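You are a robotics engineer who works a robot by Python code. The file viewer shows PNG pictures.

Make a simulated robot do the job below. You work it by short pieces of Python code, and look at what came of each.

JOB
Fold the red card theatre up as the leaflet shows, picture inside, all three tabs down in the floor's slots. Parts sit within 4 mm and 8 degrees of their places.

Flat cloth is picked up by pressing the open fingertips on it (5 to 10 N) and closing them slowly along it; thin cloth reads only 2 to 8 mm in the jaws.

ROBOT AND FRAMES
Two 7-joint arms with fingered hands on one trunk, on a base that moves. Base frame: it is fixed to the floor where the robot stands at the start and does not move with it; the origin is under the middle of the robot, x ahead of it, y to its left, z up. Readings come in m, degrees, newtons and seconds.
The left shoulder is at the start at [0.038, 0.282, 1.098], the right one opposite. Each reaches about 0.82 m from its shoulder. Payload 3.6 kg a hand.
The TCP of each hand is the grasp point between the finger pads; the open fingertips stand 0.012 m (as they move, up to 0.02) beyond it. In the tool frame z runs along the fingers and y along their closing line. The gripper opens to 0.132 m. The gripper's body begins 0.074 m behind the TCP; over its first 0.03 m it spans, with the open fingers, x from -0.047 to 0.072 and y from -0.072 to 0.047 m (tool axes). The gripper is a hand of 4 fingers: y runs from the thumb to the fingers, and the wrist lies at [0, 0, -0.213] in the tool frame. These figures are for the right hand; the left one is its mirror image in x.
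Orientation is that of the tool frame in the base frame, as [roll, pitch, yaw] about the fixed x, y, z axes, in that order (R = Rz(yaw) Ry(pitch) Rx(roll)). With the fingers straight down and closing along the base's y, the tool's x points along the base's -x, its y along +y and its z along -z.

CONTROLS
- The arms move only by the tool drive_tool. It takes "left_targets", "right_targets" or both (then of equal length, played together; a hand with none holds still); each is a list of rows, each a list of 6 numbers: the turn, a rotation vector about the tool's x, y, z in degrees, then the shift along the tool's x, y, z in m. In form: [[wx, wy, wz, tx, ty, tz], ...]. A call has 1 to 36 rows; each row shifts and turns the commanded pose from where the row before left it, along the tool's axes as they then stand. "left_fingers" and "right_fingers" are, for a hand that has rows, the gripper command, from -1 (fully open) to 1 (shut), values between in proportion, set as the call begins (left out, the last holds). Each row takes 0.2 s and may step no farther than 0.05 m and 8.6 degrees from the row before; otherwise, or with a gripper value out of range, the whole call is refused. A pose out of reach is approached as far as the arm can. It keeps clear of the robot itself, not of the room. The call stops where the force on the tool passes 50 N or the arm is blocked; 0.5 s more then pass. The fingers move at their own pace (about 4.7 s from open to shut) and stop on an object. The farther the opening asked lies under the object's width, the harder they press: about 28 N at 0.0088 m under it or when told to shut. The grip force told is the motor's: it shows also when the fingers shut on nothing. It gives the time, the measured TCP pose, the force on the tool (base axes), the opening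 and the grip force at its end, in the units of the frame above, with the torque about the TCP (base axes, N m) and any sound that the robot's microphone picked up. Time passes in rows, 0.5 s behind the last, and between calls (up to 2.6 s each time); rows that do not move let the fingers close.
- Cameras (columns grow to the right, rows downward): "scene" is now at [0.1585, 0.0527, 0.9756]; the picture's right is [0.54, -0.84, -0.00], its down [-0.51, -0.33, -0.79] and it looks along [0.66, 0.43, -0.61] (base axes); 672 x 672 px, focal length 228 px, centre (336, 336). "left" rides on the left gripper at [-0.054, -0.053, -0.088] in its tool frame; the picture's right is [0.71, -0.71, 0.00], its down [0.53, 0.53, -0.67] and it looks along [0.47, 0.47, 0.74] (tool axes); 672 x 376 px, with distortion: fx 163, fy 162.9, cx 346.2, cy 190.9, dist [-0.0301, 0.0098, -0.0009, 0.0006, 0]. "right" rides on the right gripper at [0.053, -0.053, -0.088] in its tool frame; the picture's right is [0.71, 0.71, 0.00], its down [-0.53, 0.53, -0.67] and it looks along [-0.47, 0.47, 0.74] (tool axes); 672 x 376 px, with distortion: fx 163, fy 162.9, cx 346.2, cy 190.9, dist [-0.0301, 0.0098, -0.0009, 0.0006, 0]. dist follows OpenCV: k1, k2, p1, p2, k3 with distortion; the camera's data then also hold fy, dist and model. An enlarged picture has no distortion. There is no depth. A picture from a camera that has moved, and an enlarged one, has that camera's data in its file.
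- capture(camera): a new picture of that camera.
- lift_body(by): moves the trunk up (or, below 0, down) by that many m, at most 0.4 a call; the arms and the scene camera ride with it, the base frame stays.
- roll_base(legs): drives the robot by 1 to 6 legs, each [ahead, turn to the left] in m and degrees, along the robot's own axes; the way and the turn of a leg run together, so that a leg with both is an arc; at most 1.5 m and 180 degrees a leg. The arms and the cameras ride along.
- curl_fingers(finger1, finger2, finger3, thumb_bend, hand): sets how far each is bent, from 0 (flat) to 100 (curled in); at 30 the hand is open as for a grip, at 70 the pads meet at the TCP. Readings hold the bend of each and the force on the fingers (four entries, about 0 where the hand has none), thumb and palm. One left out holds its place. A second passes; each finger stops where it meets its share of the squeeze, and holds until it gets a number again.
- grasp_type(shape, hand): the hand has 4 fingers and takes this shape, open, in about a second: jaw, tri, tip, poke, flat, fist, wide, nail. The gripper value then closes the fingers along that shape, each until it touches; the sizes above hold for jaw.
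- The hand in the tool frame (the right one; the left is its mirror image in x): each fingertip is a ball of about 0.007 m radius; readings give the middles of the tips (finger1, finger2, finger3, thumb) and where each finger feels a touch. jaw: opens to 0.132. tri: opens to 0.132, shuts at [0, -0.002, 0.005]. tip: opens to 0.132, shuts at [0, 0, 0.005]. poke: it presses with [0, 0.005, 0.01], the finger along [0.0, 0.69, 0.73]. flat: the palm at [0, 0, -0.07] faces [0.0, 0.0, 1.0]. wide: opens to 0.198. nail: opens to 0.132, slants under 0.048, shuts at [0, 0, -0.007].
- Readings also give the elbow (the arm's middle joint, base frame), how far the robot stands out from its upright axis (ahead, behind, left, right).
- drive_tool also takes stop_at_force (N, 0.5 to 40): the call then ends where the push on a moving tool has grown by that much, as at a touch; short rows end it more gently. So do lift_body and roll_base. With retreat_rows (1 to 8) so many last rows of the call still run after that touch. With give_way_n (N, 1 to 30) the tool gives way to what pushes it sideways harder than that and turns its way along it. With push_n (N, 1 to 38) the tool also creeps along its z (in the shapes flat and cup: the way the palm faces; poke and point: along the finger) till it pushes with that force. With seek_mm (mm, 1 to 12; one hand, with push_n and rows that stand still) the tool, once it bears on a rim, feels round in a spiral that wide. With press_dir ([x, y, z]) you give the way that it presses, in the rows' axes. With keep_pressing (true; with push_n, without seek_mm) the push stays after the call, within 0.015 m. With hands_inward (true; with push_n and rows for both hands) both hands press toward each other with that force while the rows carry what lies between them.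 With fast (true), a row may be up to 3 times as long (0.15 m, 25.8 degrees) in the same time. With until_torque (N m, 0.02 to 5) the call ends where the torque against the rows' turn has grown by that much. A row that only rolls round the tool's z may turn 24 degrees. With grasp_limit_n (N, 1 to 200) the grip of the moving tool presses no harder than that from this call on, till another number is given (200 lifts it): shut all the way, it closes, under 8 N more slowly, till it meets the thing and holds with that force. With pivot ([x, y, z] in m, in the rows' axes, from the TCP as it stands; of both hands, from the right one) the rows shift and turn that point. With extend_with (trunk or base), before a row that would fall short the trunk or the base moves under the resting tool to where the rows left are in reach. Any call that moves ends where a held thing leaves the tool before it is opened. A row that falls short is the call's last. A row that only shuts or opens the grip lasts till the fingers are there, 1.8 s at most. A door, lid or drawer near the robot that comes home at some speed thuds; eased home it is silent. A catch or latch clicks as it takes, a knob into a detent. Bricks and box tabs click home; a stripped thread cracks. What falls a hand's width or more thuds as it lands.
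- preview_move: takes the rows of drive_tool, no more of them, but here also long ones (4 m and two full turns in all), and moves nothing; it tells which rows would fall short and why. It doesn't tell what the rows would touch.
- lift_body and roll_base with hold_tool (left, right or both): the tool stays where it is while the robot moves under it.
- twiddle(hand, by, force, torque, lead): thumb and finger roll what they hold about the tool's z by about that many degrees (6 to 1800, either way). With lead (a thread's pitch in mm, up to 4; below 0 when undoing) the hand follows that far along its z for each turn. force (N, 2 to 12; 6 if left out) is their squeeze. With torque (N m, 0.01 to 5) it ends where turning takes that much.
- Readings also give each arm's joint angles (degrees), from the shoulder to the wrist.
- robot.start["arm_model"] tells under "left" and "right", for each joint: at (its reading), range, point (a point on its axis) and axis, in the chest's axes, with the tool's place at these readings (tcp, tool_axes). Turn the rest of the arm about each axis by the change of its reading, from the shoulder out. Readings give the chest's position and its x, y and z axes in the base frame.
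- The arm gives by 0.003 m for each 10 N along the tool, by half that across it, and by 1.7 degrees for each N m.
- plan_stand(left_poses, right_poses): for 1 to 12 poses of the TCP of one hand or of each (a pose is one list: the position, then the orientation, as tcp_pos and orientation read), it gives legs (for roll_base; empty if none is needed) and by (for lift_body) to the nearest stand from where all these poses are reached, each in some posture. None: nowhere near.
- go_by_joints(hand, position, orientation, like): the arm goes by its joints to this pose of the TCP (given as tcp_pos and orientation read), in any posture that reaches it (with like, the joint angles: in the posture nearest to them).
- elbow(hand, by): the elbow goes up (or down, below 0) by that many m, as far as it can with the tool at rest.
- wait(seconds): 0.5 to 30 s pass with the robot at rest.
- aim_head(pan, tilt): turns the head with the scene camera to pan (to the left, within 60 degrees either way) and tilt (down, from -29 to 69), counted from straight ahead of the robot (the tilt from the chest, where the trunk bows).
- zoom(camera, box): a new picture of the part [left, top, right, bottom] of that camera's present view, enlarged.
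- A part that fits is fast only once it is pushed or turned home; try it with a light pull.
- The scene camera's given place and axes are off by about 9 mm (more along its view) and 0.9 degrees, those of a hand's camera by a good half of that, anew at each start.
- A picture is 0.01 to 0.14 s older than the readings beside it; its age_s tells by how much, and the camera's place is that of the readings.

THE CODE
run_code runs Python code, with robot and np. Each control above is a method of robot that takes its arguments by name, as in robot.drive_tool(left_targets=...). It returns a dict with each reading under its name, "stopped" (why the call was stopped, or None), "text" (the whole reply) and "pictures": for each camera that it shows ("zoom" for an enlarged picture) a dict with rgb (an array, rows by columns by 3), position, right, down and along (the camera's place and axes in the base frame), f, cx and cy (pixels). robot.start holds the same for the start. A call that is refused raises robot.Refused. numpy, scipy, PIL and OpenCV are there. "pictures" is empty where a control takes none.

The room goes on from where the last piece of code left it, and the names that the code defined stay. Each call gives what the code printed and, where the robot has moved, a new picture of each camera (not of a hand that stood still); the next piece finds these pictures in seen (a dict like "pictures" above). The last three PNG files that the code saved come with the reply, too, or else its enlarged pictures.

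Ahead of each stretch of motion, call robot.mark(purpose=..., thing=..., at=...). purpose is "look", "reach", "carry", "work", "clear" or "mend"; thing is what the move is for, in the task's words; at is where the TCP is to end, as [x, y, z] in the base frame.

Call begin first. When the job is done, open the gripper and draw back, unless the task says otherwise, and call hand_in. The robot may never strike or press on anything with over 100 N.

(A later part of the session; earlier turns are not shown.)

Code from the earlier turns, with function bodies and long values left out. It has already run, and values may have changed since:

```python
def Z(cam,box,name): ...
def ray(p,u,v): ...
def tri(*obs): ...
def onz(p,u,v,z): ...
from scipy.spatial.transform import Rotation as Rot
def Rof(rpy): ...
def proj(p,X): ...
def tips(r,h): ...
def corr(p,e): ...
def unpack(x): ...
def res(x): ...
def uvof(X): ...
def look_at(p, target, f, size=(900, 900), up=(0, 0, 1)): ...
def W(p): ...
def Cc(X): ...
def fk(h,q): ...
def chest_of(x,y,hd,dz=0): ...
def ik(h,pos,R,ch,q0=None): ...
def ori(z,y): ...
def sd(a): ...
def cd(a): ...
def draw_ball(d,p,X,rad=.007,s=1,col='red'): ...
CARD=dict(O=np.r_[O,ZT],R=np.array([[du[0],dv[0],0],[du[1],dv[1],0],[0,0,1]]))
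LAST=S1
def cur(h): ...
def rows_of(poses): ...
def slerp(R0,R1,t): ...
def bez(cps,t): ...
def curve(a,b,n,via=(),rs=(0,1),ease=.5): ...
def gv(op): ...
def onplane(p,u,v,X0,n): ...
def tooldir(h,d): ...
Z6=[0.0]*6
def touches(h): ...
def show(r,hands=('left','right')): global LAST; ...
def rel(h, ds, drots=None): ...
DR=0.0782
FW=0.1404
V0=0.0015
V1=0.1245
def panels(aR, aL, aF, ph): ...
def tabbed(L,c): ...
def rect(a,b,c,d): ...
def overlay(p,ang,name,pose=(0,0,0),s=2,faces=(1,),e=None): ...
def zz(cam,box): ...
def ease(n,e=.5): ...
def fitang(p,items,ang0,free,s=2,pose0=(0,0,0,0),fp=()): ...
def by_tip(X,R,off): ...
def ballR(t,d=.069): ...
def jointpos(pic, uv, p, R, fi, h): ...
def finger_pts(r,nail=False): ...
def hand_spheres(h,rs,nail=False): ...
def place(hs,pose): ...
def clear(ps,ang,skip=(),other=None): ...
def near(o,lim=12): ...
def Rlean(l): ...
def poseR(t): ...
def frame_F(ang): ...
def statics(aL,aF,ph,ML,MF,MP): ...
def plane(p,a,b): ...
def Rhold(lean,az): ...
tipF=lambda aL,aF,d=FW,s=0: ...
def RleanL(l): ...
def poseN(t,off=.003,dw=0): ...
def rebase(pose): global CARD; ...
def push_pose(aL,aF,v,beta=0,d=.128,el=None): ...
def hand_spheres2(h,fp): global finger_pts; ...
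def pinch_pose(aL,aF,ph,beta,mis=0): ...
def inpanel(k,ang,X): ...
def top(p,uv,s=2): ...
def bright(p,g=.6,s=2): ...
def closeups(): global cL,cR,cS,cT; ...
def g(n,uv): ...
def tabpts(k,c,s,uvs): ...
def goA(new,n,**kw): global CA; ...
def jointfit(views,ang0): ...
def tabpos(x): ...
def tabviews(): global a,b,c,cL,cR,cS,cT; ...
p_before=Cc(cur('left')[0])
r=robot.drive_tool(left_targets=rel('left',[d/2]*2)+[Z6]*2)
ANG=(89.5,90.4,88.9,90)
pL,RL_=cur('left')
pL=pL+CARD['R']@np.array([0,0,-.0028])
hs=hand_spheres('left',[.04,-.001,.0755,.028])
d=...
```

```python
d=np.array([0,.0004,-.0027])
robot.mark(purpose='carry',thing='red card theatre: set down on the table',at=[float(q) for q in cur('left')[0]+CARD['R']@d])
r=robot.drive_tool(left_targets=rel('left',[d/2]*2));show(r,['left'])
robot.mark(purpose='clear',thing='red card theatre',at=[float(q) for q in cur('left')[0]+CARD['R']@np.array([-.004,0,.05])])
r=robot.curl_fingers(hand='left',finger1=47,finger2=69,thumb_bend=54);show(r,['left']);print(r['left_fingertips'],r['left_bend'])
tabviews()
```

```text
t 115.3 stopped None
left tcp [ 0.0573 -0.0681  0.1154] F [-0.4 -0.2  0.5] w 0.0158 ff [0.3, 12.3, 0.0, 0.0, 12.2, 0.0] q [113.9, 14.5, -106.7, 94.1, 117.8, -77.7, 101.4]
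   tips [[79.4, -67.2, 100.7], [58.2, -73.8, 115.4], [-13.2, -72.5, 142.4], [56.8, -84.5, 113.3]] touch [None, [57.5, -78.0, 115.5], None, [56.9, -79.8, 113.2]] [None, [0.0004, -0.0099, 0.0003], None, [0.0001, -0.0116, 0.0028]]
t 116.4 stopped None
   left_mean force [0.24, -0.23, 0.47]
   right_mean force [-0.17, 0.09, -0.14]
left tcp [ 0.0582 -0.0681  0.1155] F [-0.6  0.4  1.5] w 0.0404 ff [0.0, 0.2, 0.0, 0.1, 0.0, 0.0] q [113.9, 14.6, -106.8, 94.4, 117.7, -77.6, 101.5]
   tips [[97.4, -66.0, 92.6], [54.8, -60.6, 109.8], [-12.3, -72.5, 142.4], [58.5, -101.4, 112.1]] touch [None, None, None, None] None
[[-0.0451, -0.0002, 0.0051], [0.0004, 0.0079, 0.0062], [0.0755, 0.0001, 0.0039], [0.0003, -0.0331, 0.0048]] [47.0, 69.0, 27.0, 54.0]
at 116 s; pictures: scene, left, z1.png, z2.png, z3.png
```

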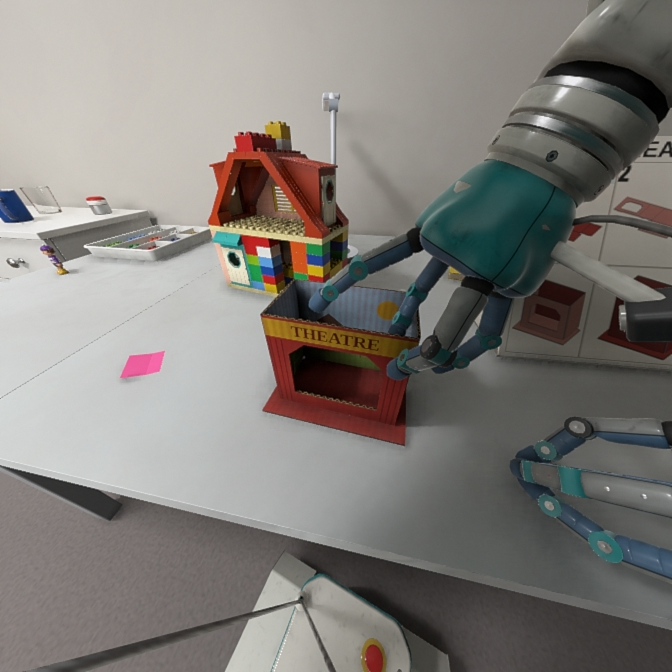

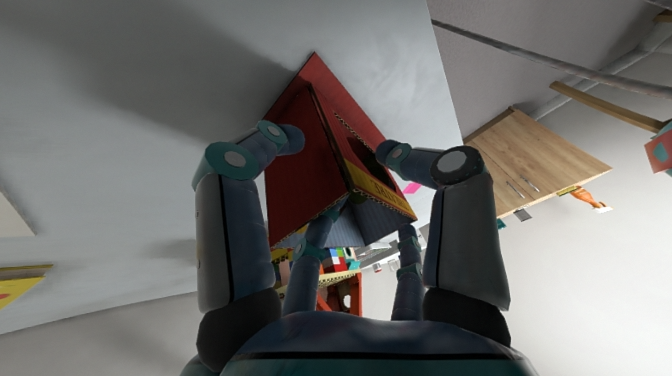

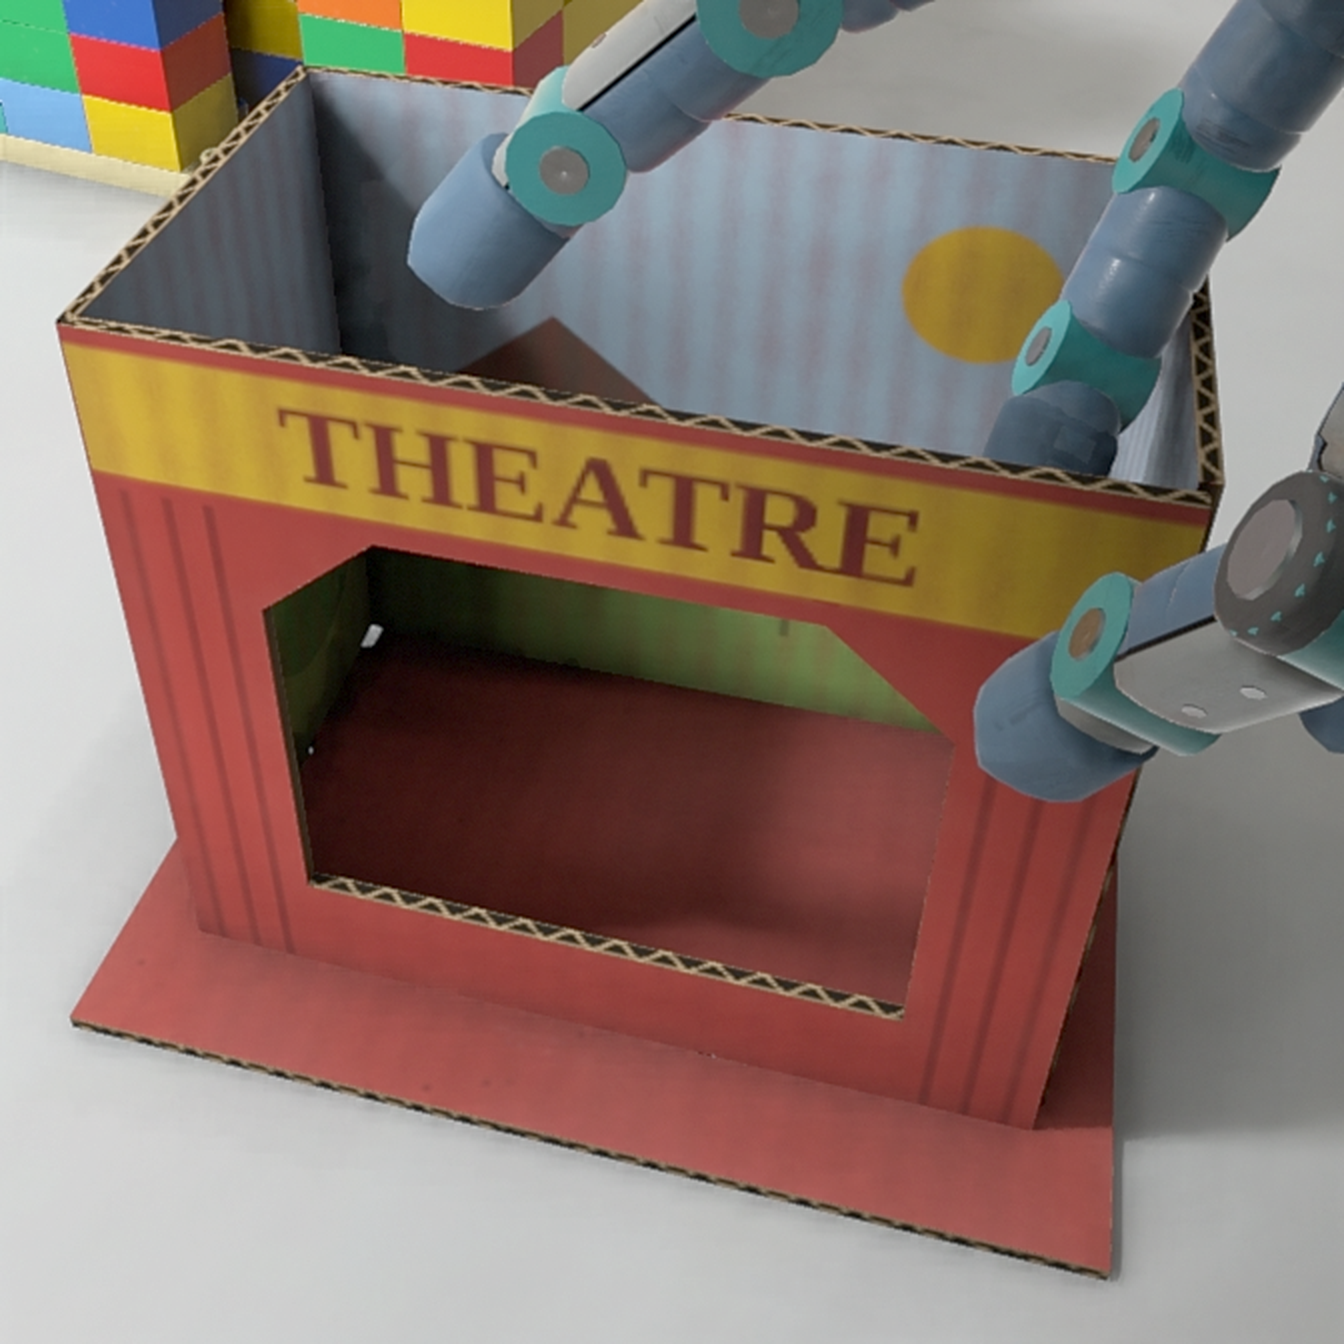

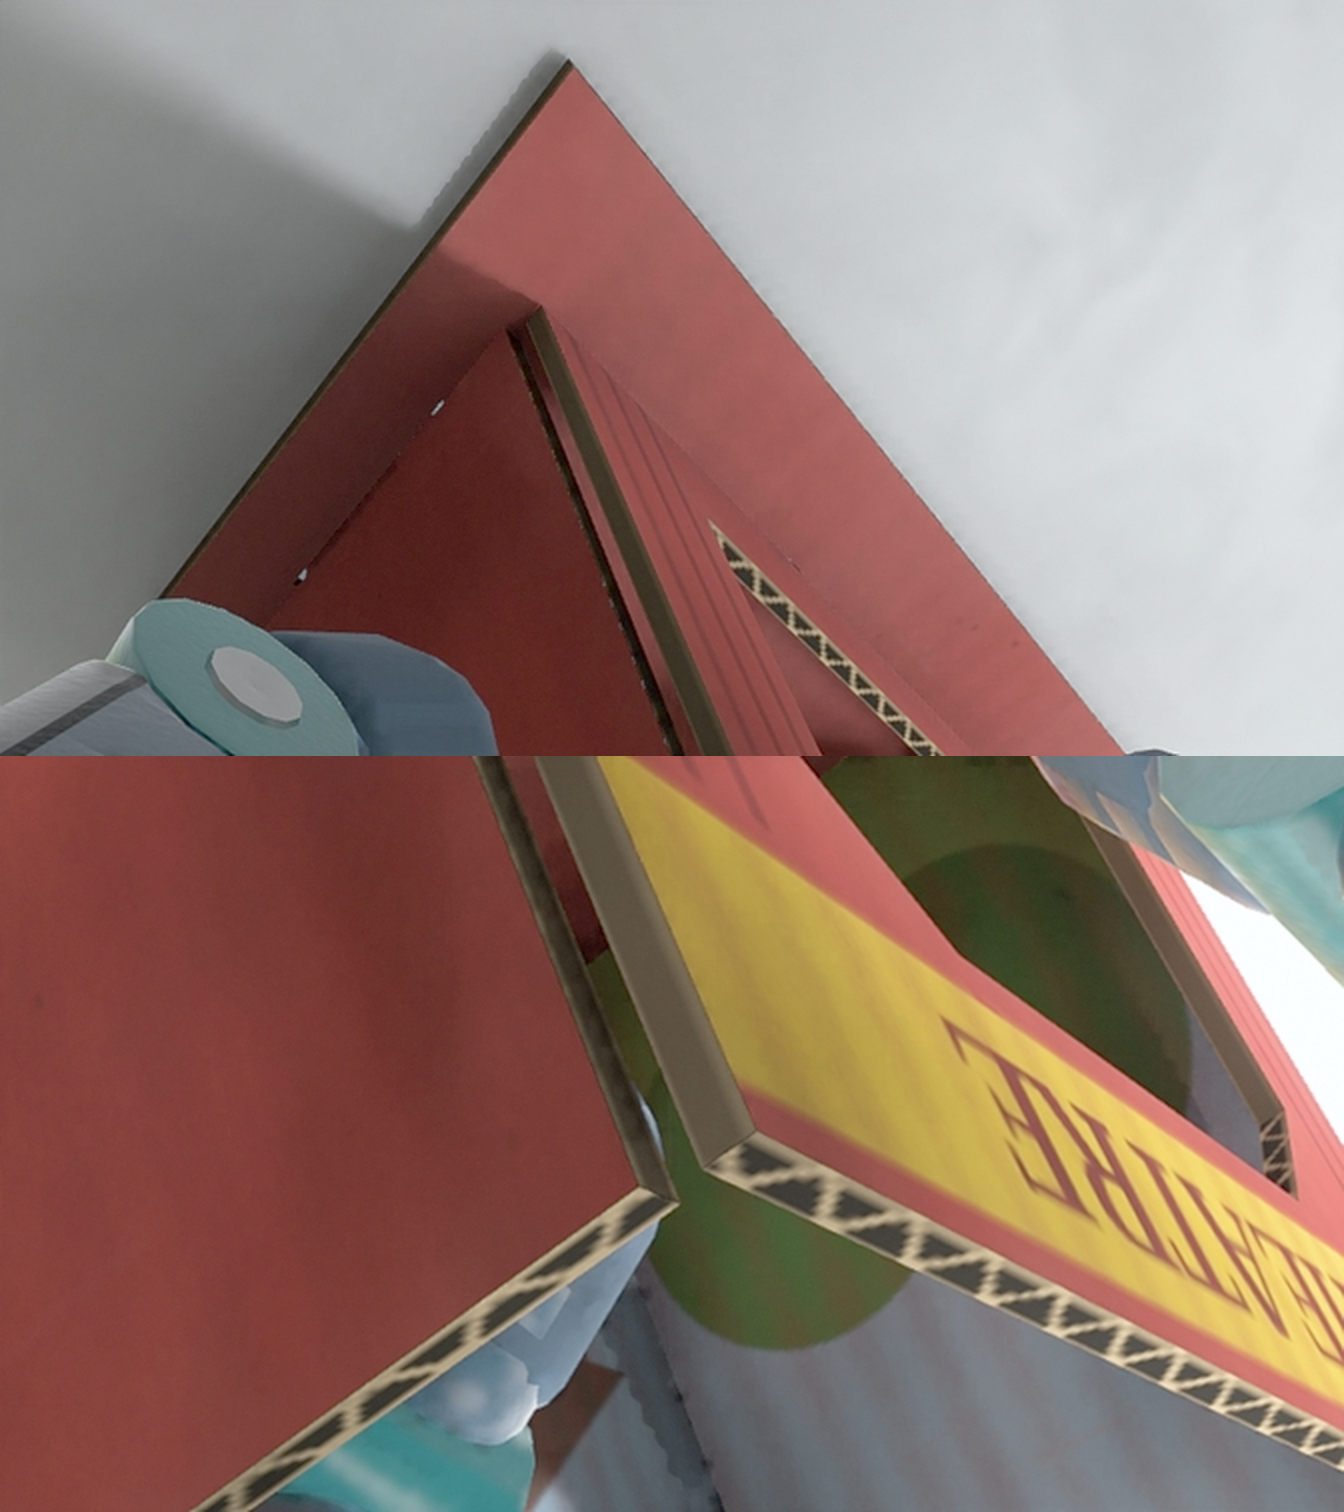

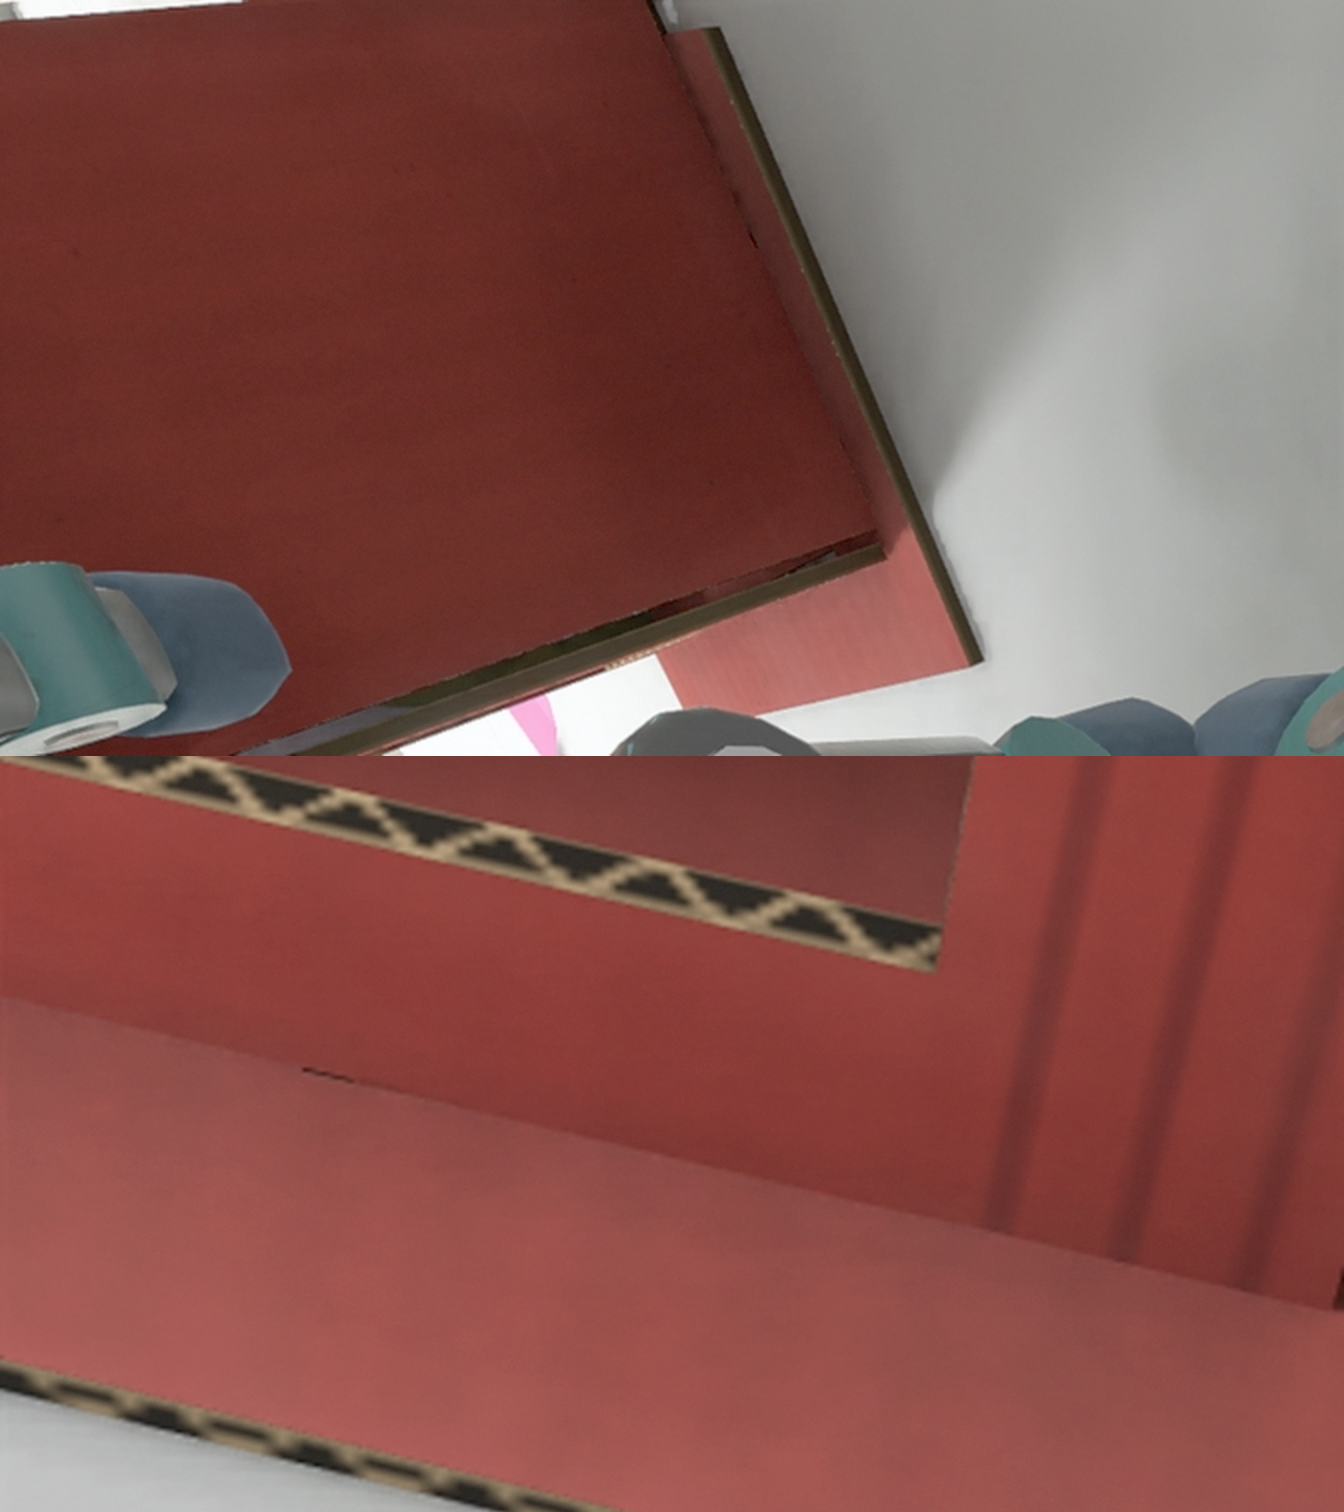

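```python
pL,RL_=cur('left');pR,RR_=cur('right');Rc=CARD['R']
L1=(pL+Rc@np.array([-.003,0,.075]),RL_)
L2=(W((-.17,-.09,.23)),Rot.from_rotvec(Rc@np.array([0,-20.,0]),degrees=True).as_matrix()@RL_)
R1=(pR+Rc@np.array([.02,-.01,.05]),RR_);R2=(W((.25,-.14,.14)),RR_)
pa=curve((pL,RL_),L1,5);pb=curve(L1,L2,12,via=[W((.03,-.07,.245))])
ra=curve((pR,RR_),R1,5);rb=curve(R1,R2,12)
hs=hand_spheres('left',[.045,.008,.0755,.033]);ho=hand_spheres('left',[.096,.073,.096,.073]);hr=hand_spheres('right',[.096,.073,.096,.073])
for p_ in pa: print('a',near(clear(place(hs,p_),ANG),20))
for p_,q_ in zip(pb,rb): print('b',near(clear(place(ho,p_),ANG,other=place(hr,q_)),40),near(clear(place(hr,q_),ANG),40))
print(robot.preview_move(left_targets=rows_of(pa)+rows_of(pb),right_targets=rows_of(ra)+rows_of(rb))['text'])
```

```text
a {'R': (0, 'f2_1_0.6'), 'F': (10, 'f3_2_1.0')}
a {'R': (4, 'f2_1_1.0'), 'F': (11, 'f4_2_1.0')}
a {'R': (12, 'f2_2_1.0'), 'F': (16, 'f4_2_1.0')}
a {}
a {}
a {}
b {} {'table': (39, 'f1_2_1.0')}
b {} {}
b {} {}
b {} {}
b {} {}
b {} {}
b {} {}
b {} {}
b {} {}
b {} {}
b {} {}
b {} {}
b {} {}
right hand would fall short: row 10, 12, 14, 17 (row 10: joint 3, 4 at its end (1 is at the shoulder); short by 0.008 m and 0.0 degrees; another posture of the arm reaches the last pose; with extend_with the robot looks for a place from which the rows are in reach)
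left fingertips at the last pose, as now bent (base frame): [[0.32, 0.405, 0.96], [0.3, 0.446, 0.962], [0.248, 0.502, 0.969], [0.267, 0.421, 0.965]]
right fingertips at the last pose, as now bent (base frame): [[0.489, 0.061, 0.871], [0.478, 0.06, 0.872], [0.476, 0.069, 0.88], [0.487, 0.067, 0.879]]
at 116 s; pictures: scene
```

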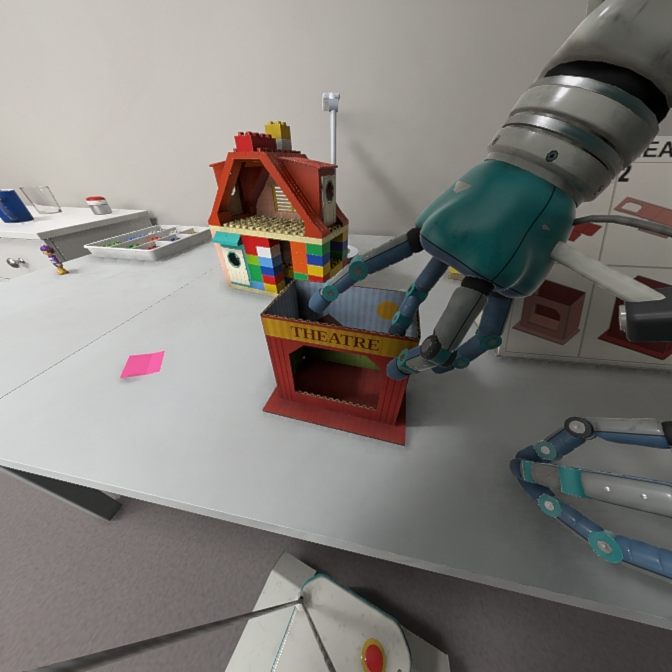

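```python
for X,Rn in (((.24,-.10,.10),RR_),((.25,-.11,.10),Rhold(55,-27)),((.27,-.11,.10),Rhold(55,-27))):
    R2=(W(X),Rn);full=curve((pR,RR_),R2,17,via=[W((.195,-.11,.10))],ease=.2);ra=full[:6];rb=full[5:]
    print(X,[near(clear(place(hr,q_),ANG),30) for q_ in rb])
    print(robot.preview_move(left_targets=rows_of(pa)+rows_of(pb),right_targets=rows_of(ra)+rows_of(rb))['text'][:150])
```

```text
(0.24, -0.1, 0.1) [{'table': (18, 'f1_2_1.0')}, {'table': (23, 'f1_2_1.0')}, {'table': (28, 'f1_2_1.0')}, {}, {}, {}, {}, {}, {}, {}, {}, {}, {}]
every row is in reach
left fingertips at the last pose, as now bent (base frame): [[0.32, 0.405, 0.96], [0.3, 0.446, 0.962], [0.248, 0.502, 0.969], [0
(0.25, -0.11, 0.1) [{'table': (16, 'f1_2_1.0')}, {'table': (21, 'f1_2_1.0')}, {'table': (25, 'f1_2_1.0')}, {'table': (29, 'f1_2_1.0')}, {}, {}, {}, {}, {}, {}, {}, {}, {}]
every row is in reach
left fingertips at the last pose, as now bent (base frame): [[0.32, 0.405, 0.96], [0.3, 0.446, 0.962], [0.248, 0.502, 0.969], [0
(0.27, -0.11, 0.1) [{'table': (16, 'f1_2_1.0')}, {'table': (21, 'f1_2_1.0')}, {'table': (25, 'f1_2_1.0')}, {'table': (29, 'f1_2_1.0')}, {}, {}, {}, {}, {}, {}, {}, {}, {}]
every row is in reach
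left fingertips at the last pose, as now bent (base frame): [[0.32, 0.405, 0.96], [0.3, 0.446, 0.962], [0.248, 0.502, 0.969], [0
at 116 s; pictures: scene
```

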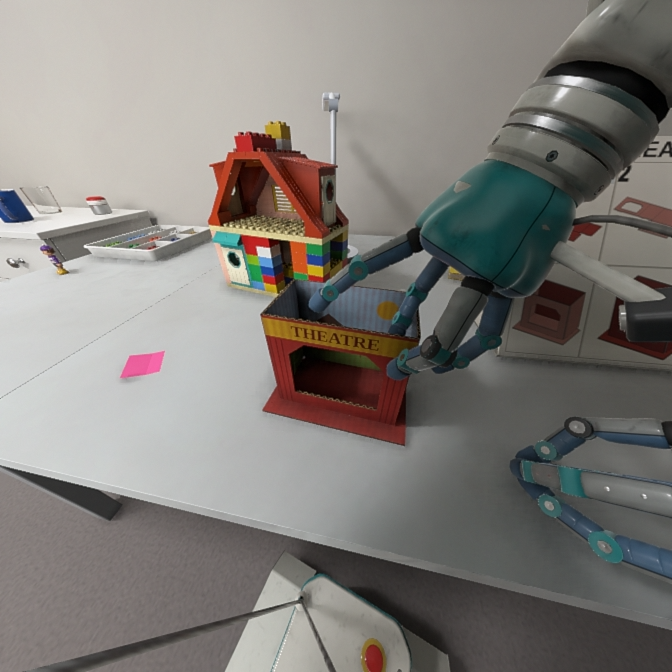

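```python
R2=(W((.25,-.11,.10)),Rhold(55,-27));full=curve((pR,RR_),R2,17,via=[W((.195,-.11,.10))],ease=.2);ra=full[:6];rb=full[5:]
robot.mark(purpose='clear',thing='red card theatre',at=[float(q) for q in L2[0]])
r=robot.drive_tool(left_targets=rows_of(pa),right_targets=rows_of(ra));show(r)
if r['stopped'] is None:
    r=robot.drive_tool(left_targets=rows_of(pb),right_targets=rows_of(rb),left_fingers=-1,right_fingers=-1);show(r)
cS=zz('scene',[255,270,435,455]);bright(cS,.7).save('z1.png')
```

```text
t 117.8 stopped None
left tcp [ 0.0533 -0.0692  0.1921] F [0.  0.6 0.1] w 0.0405 ff [0.1, 0.0, 0.0, 0.1, 0.0, 0.1] q [120.6, 20.5, -102.0, 96.9, 123.6, -83.7, 99.5]
   tips [[92.5, -67.1, 169.2], [51.4, -61.2, 187.5], [-17.2, -73.6, 219.0], [53.6, -102.5, 188.7]] touch [None, None, None, None] None
right tcp [ 0.1917 -0.1142  0.0684] F [-0.7 -0.9  0.8] w 0.0 ff [0.1, 0.0, 0.0, 0.0, 0.0, 0.1] q [69.1, 65.7, -101.0, 138.7, 13.2, -26.8, -78.1]
   tips [[195.4, -109.6, 60.6], [188.0, -118.5, 61.1], [181.1, -115.3, 70.1], [188.4, -107.8, 68.5]] touch [None, None, None, None] None
t 120.7 stopped None
left tcp [-0.1713 -0.0919  0.2308] F [-0.   0.4 -0.1] w 0.1314 ff [0.0, 0.0, 0.0, 0.1, 0.1, 0.1] q [119.0, 82.2, -103.6, 142.0, 112.1, -75.1, 87.2]
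   tips [[-75.1, -85.4, 233.4], [-176.4, -19.6, 223.2], [-265.7, -97.1, 246.1], [-167.4, -165.2, 230.0]] touch [None, None, None, None] None
right tcp [ 0.2517 -0.1097  0.1012] F [ 0.1 -0.1 -0.4] w 0.1306 ff [0.0, 0.0, 0.2, 0.0, 0.0, 0.1] q [69.5, 81.5, -102.6, 137.5, 11.0, -6.1, -81.7]
   tips [[324.0, -70.6, 51.0], [250.5, -167.6, 55.9], [194.0, -154.3, 159.1], [244.7, -48.8, 140.7]] touch [None, None, None, None] None
at 121 s; pictures: scene, right, left, z1.png
```

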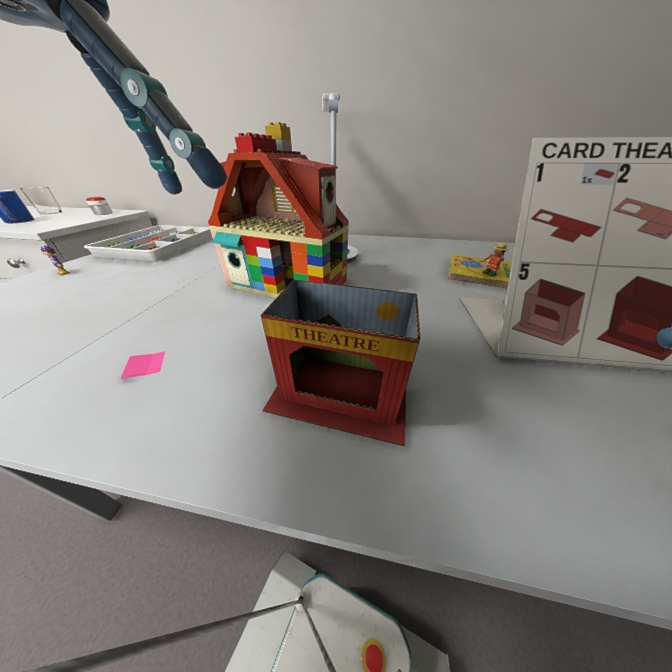

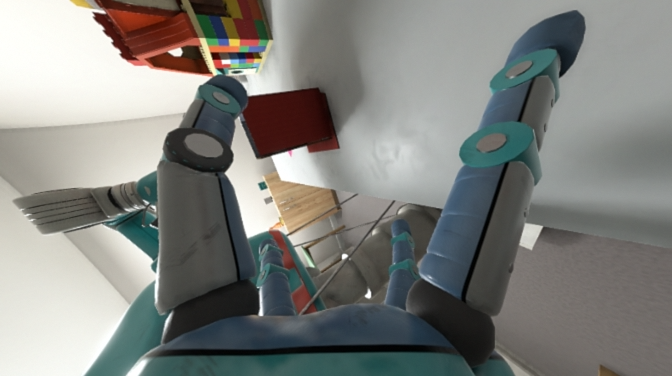

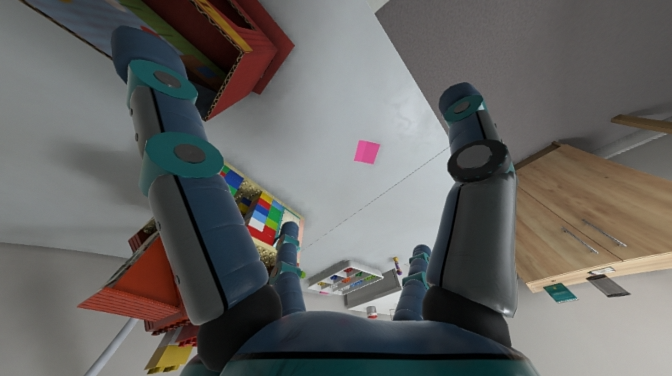

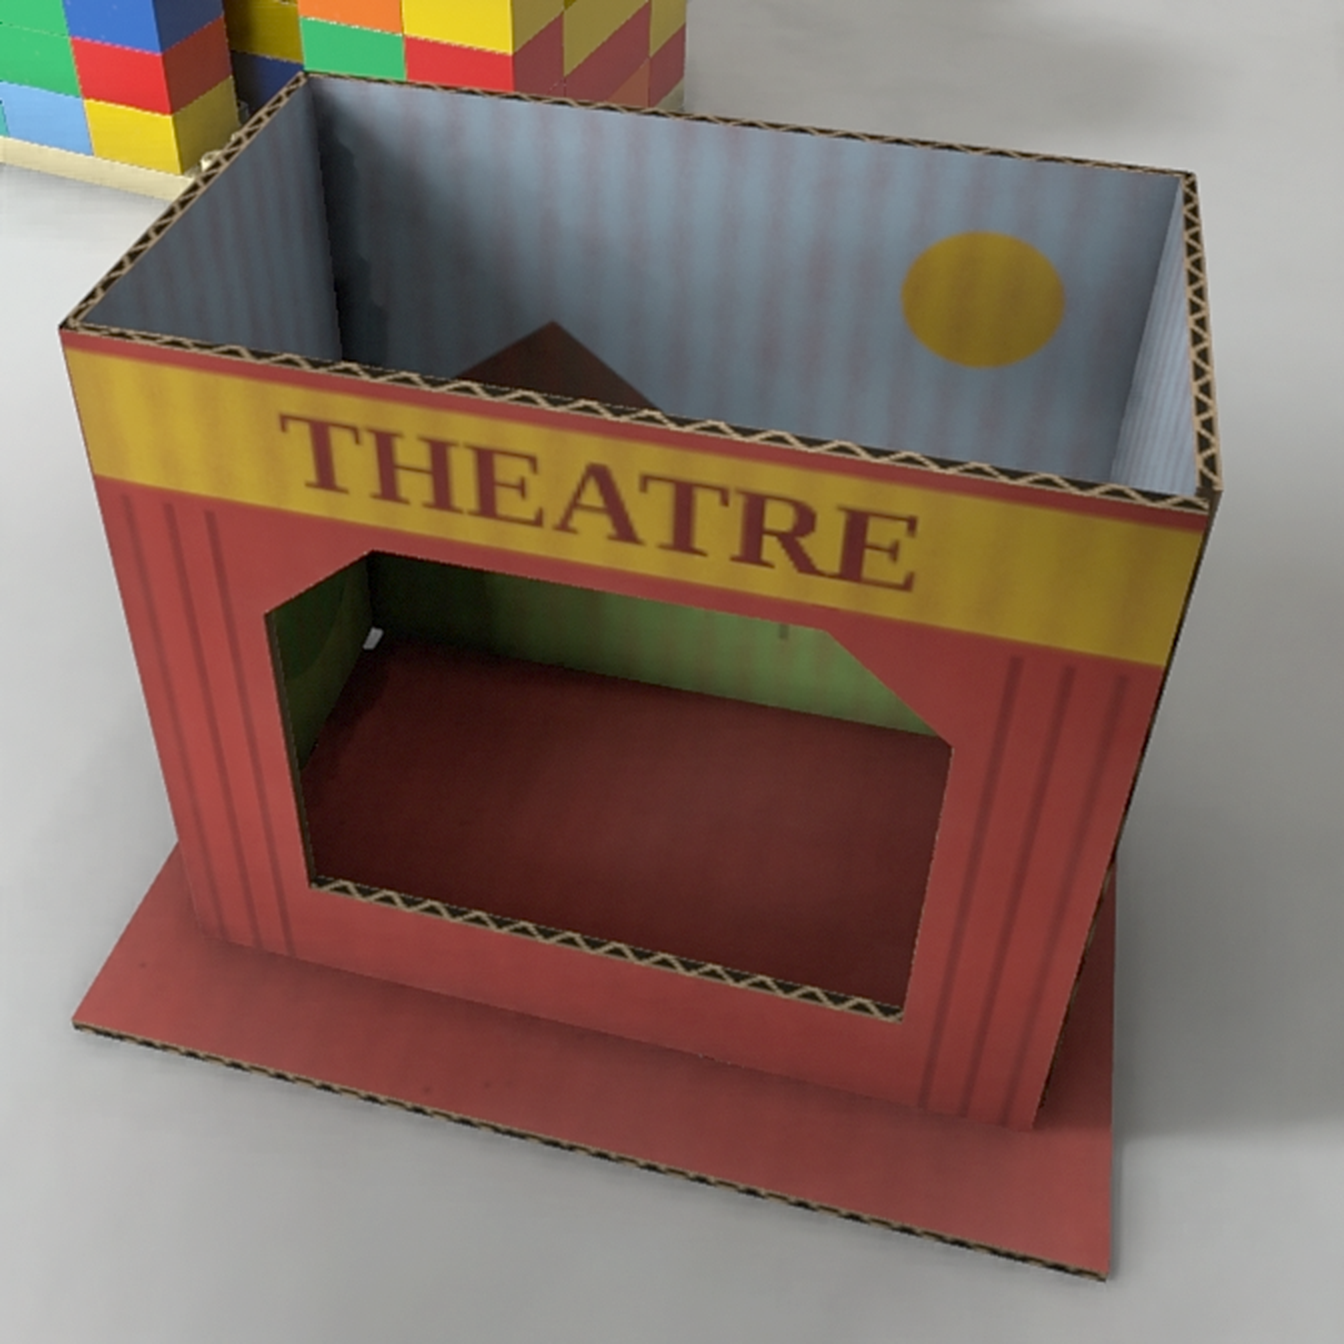

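```python
views=[(cS,0,[g('nl',(72,1020)),g('nr',(1106,1272)),('F',(0,V1,-1),(65,330)),('F',(FW,V0,-1),(1031,1131)),('F',(FW,V1,-1),(1209,511)),('F',(.022,.022,-1),(309,886)),('F',(.1184,.022,-1),(902,1022)),('L',(.00135,V1,1),(313,78)),('R',(.00135,V1,1),(1181,179)),('R',(DR,V1,-1),(1223,491))])]
x=jointfit(views,(90,90,89.5,90));tabpos(x)
bright(zz('left',[190,10,310,130])).save('z1.png')
bright(zz('right',[250,80,360,160])).save('z2.png')
bright(zz('scene',[470,130,672,380]),.8).save('z3.png')
```

```text
angles [89.16 90.56 88.86 90.02] pose [ 0.0019  0.0027 -0.2841] res [1.0, 3.0, 0.0, 0.0, 2.0, 2.0, 2.0, 0.0, 2.0, 1.0]
R [[69.4, -37.5, -0.4], [72.1, -37.5, -0.4], [69.8, -62.9, -0.4], [72.5, -62.9, -0.4]]
L [[-68.5, -37.5, -0.4], [-71.2, -37.5, -0.4], [-68.2, -62.9, -0.4], [-70.9, -62.9, -0.4]]
F [[23.2, -79.7, -0.4], [23.2, -82.4, -0.4], [48.6, -79.9, -0.4], [48.6, -82.6, -0.4]]
at 121 s; pictures: z1.png, z2.png, z3.png
```

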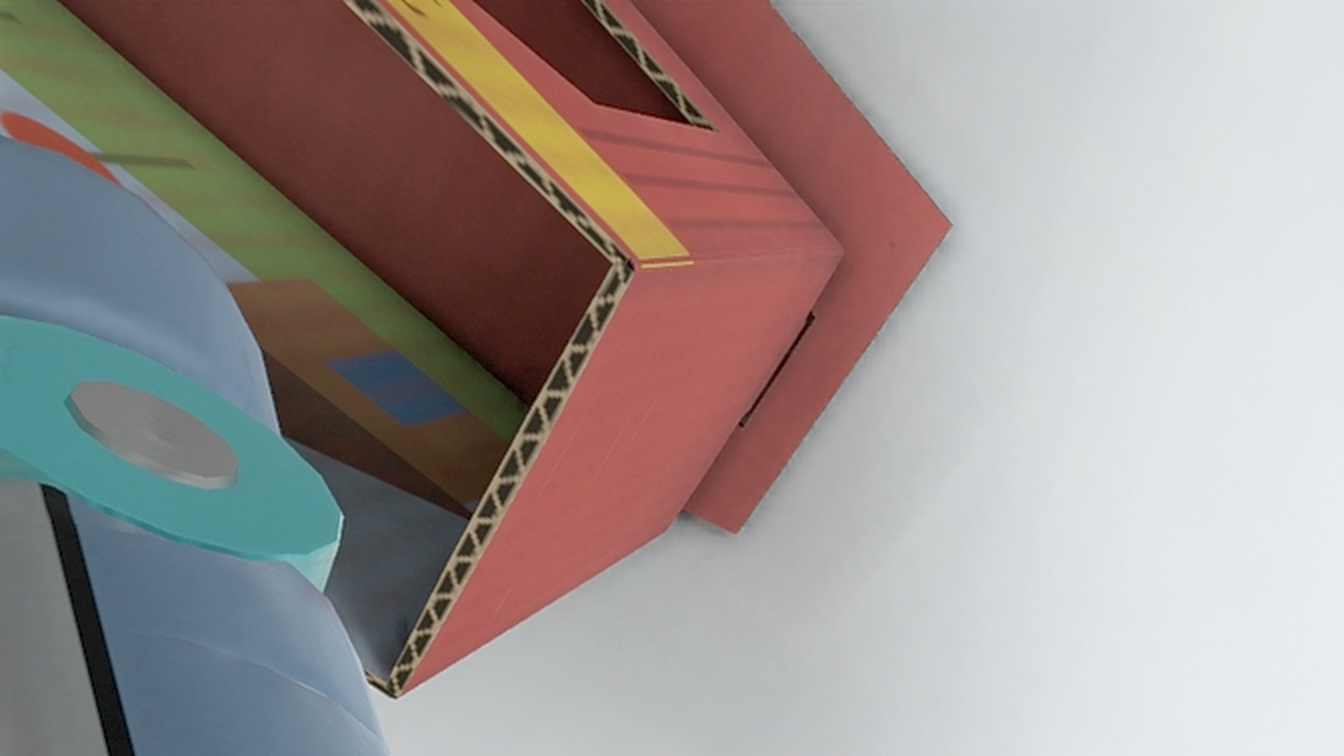

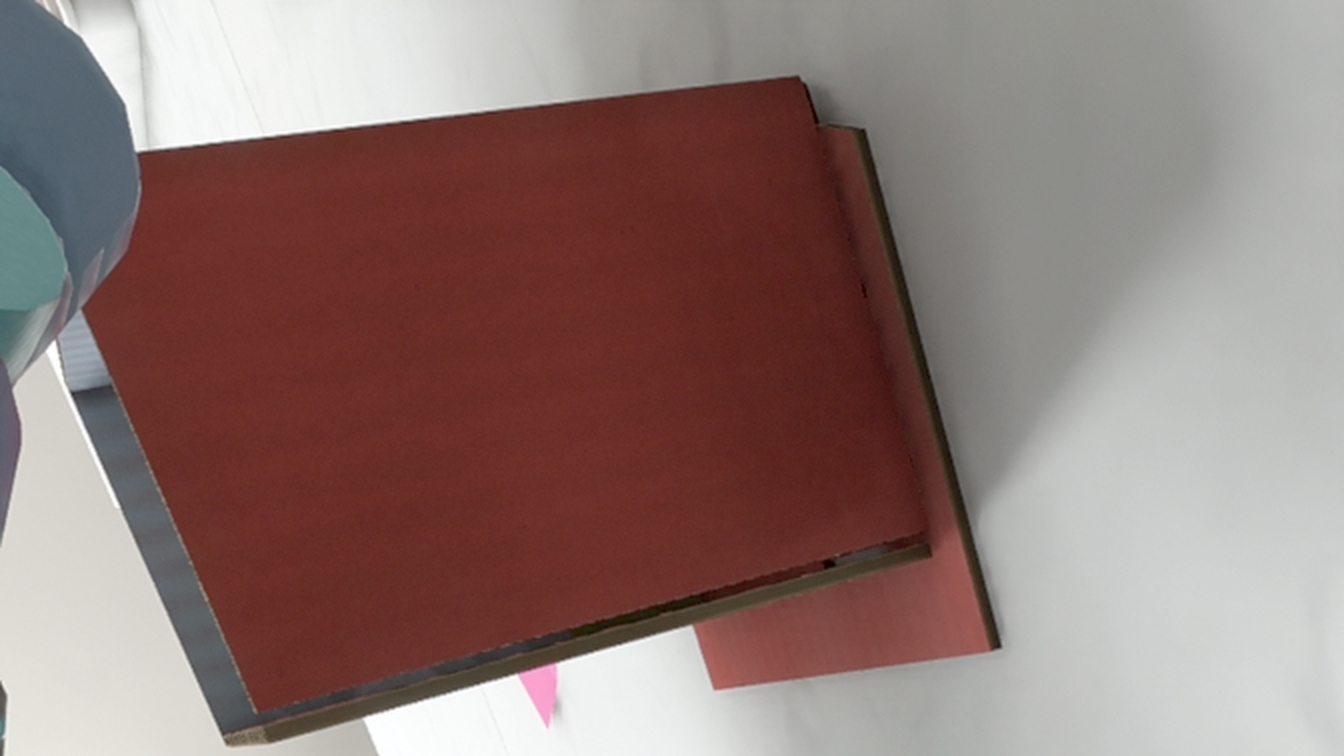

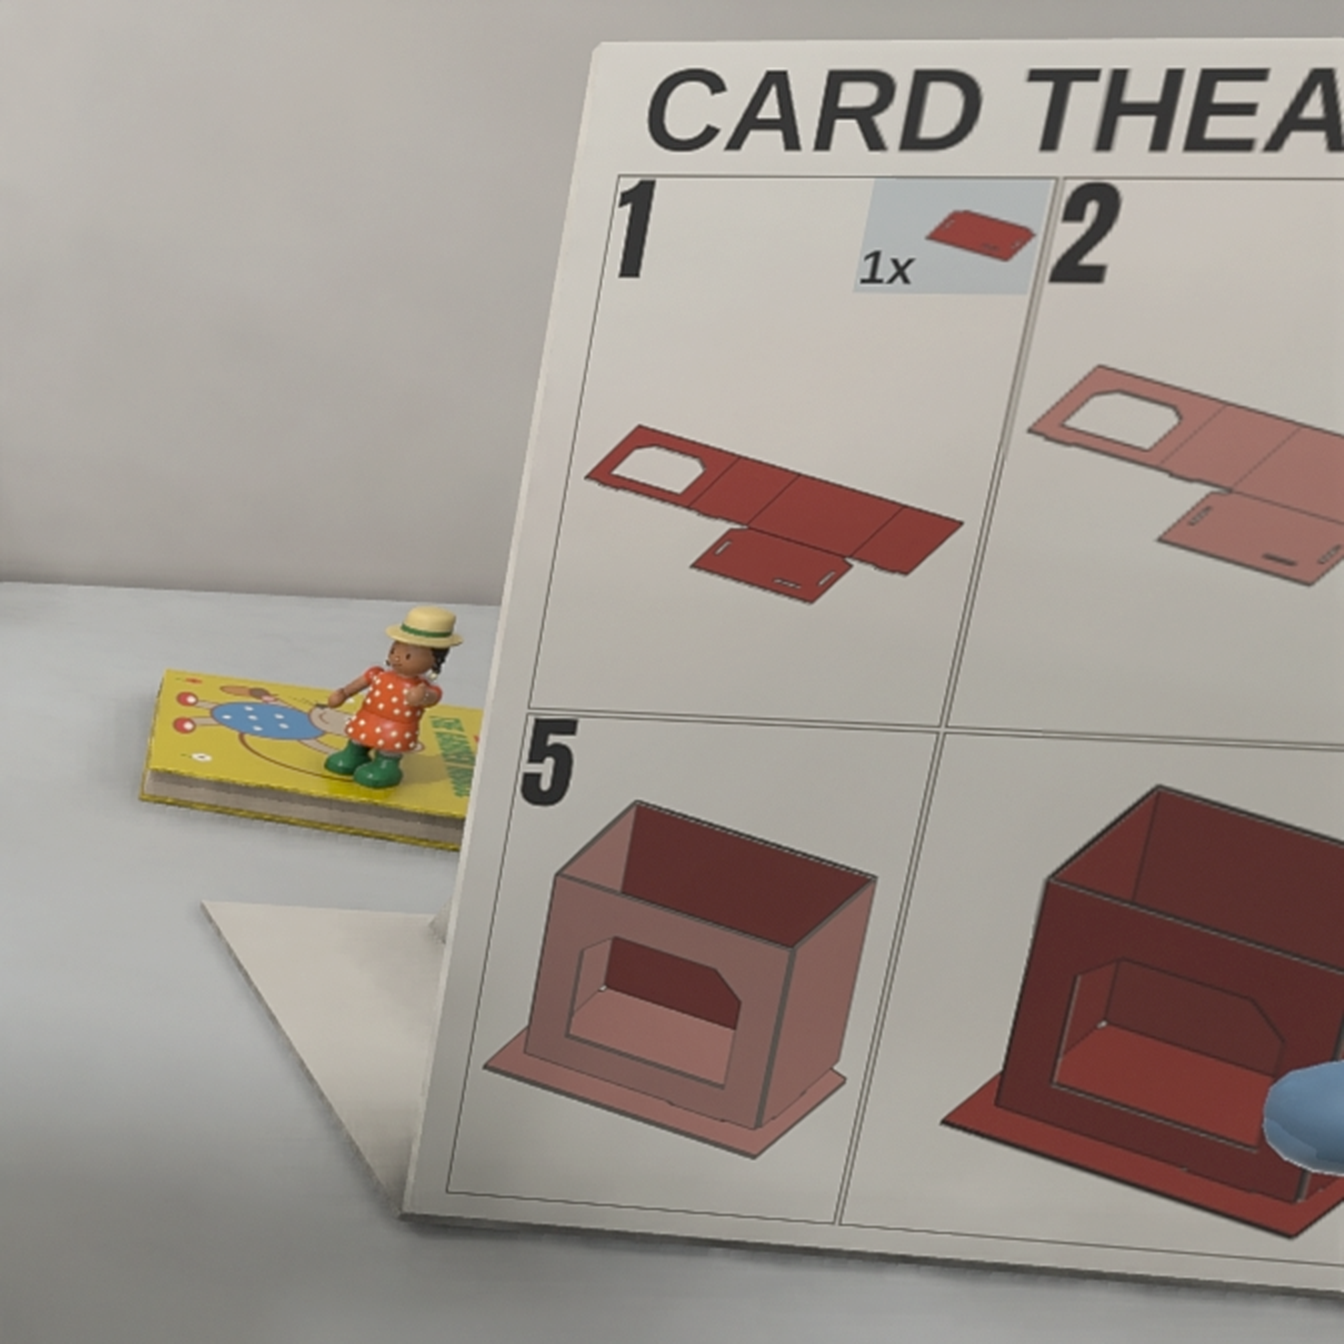

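Request:
hand_in()

```text
Handed in.
```

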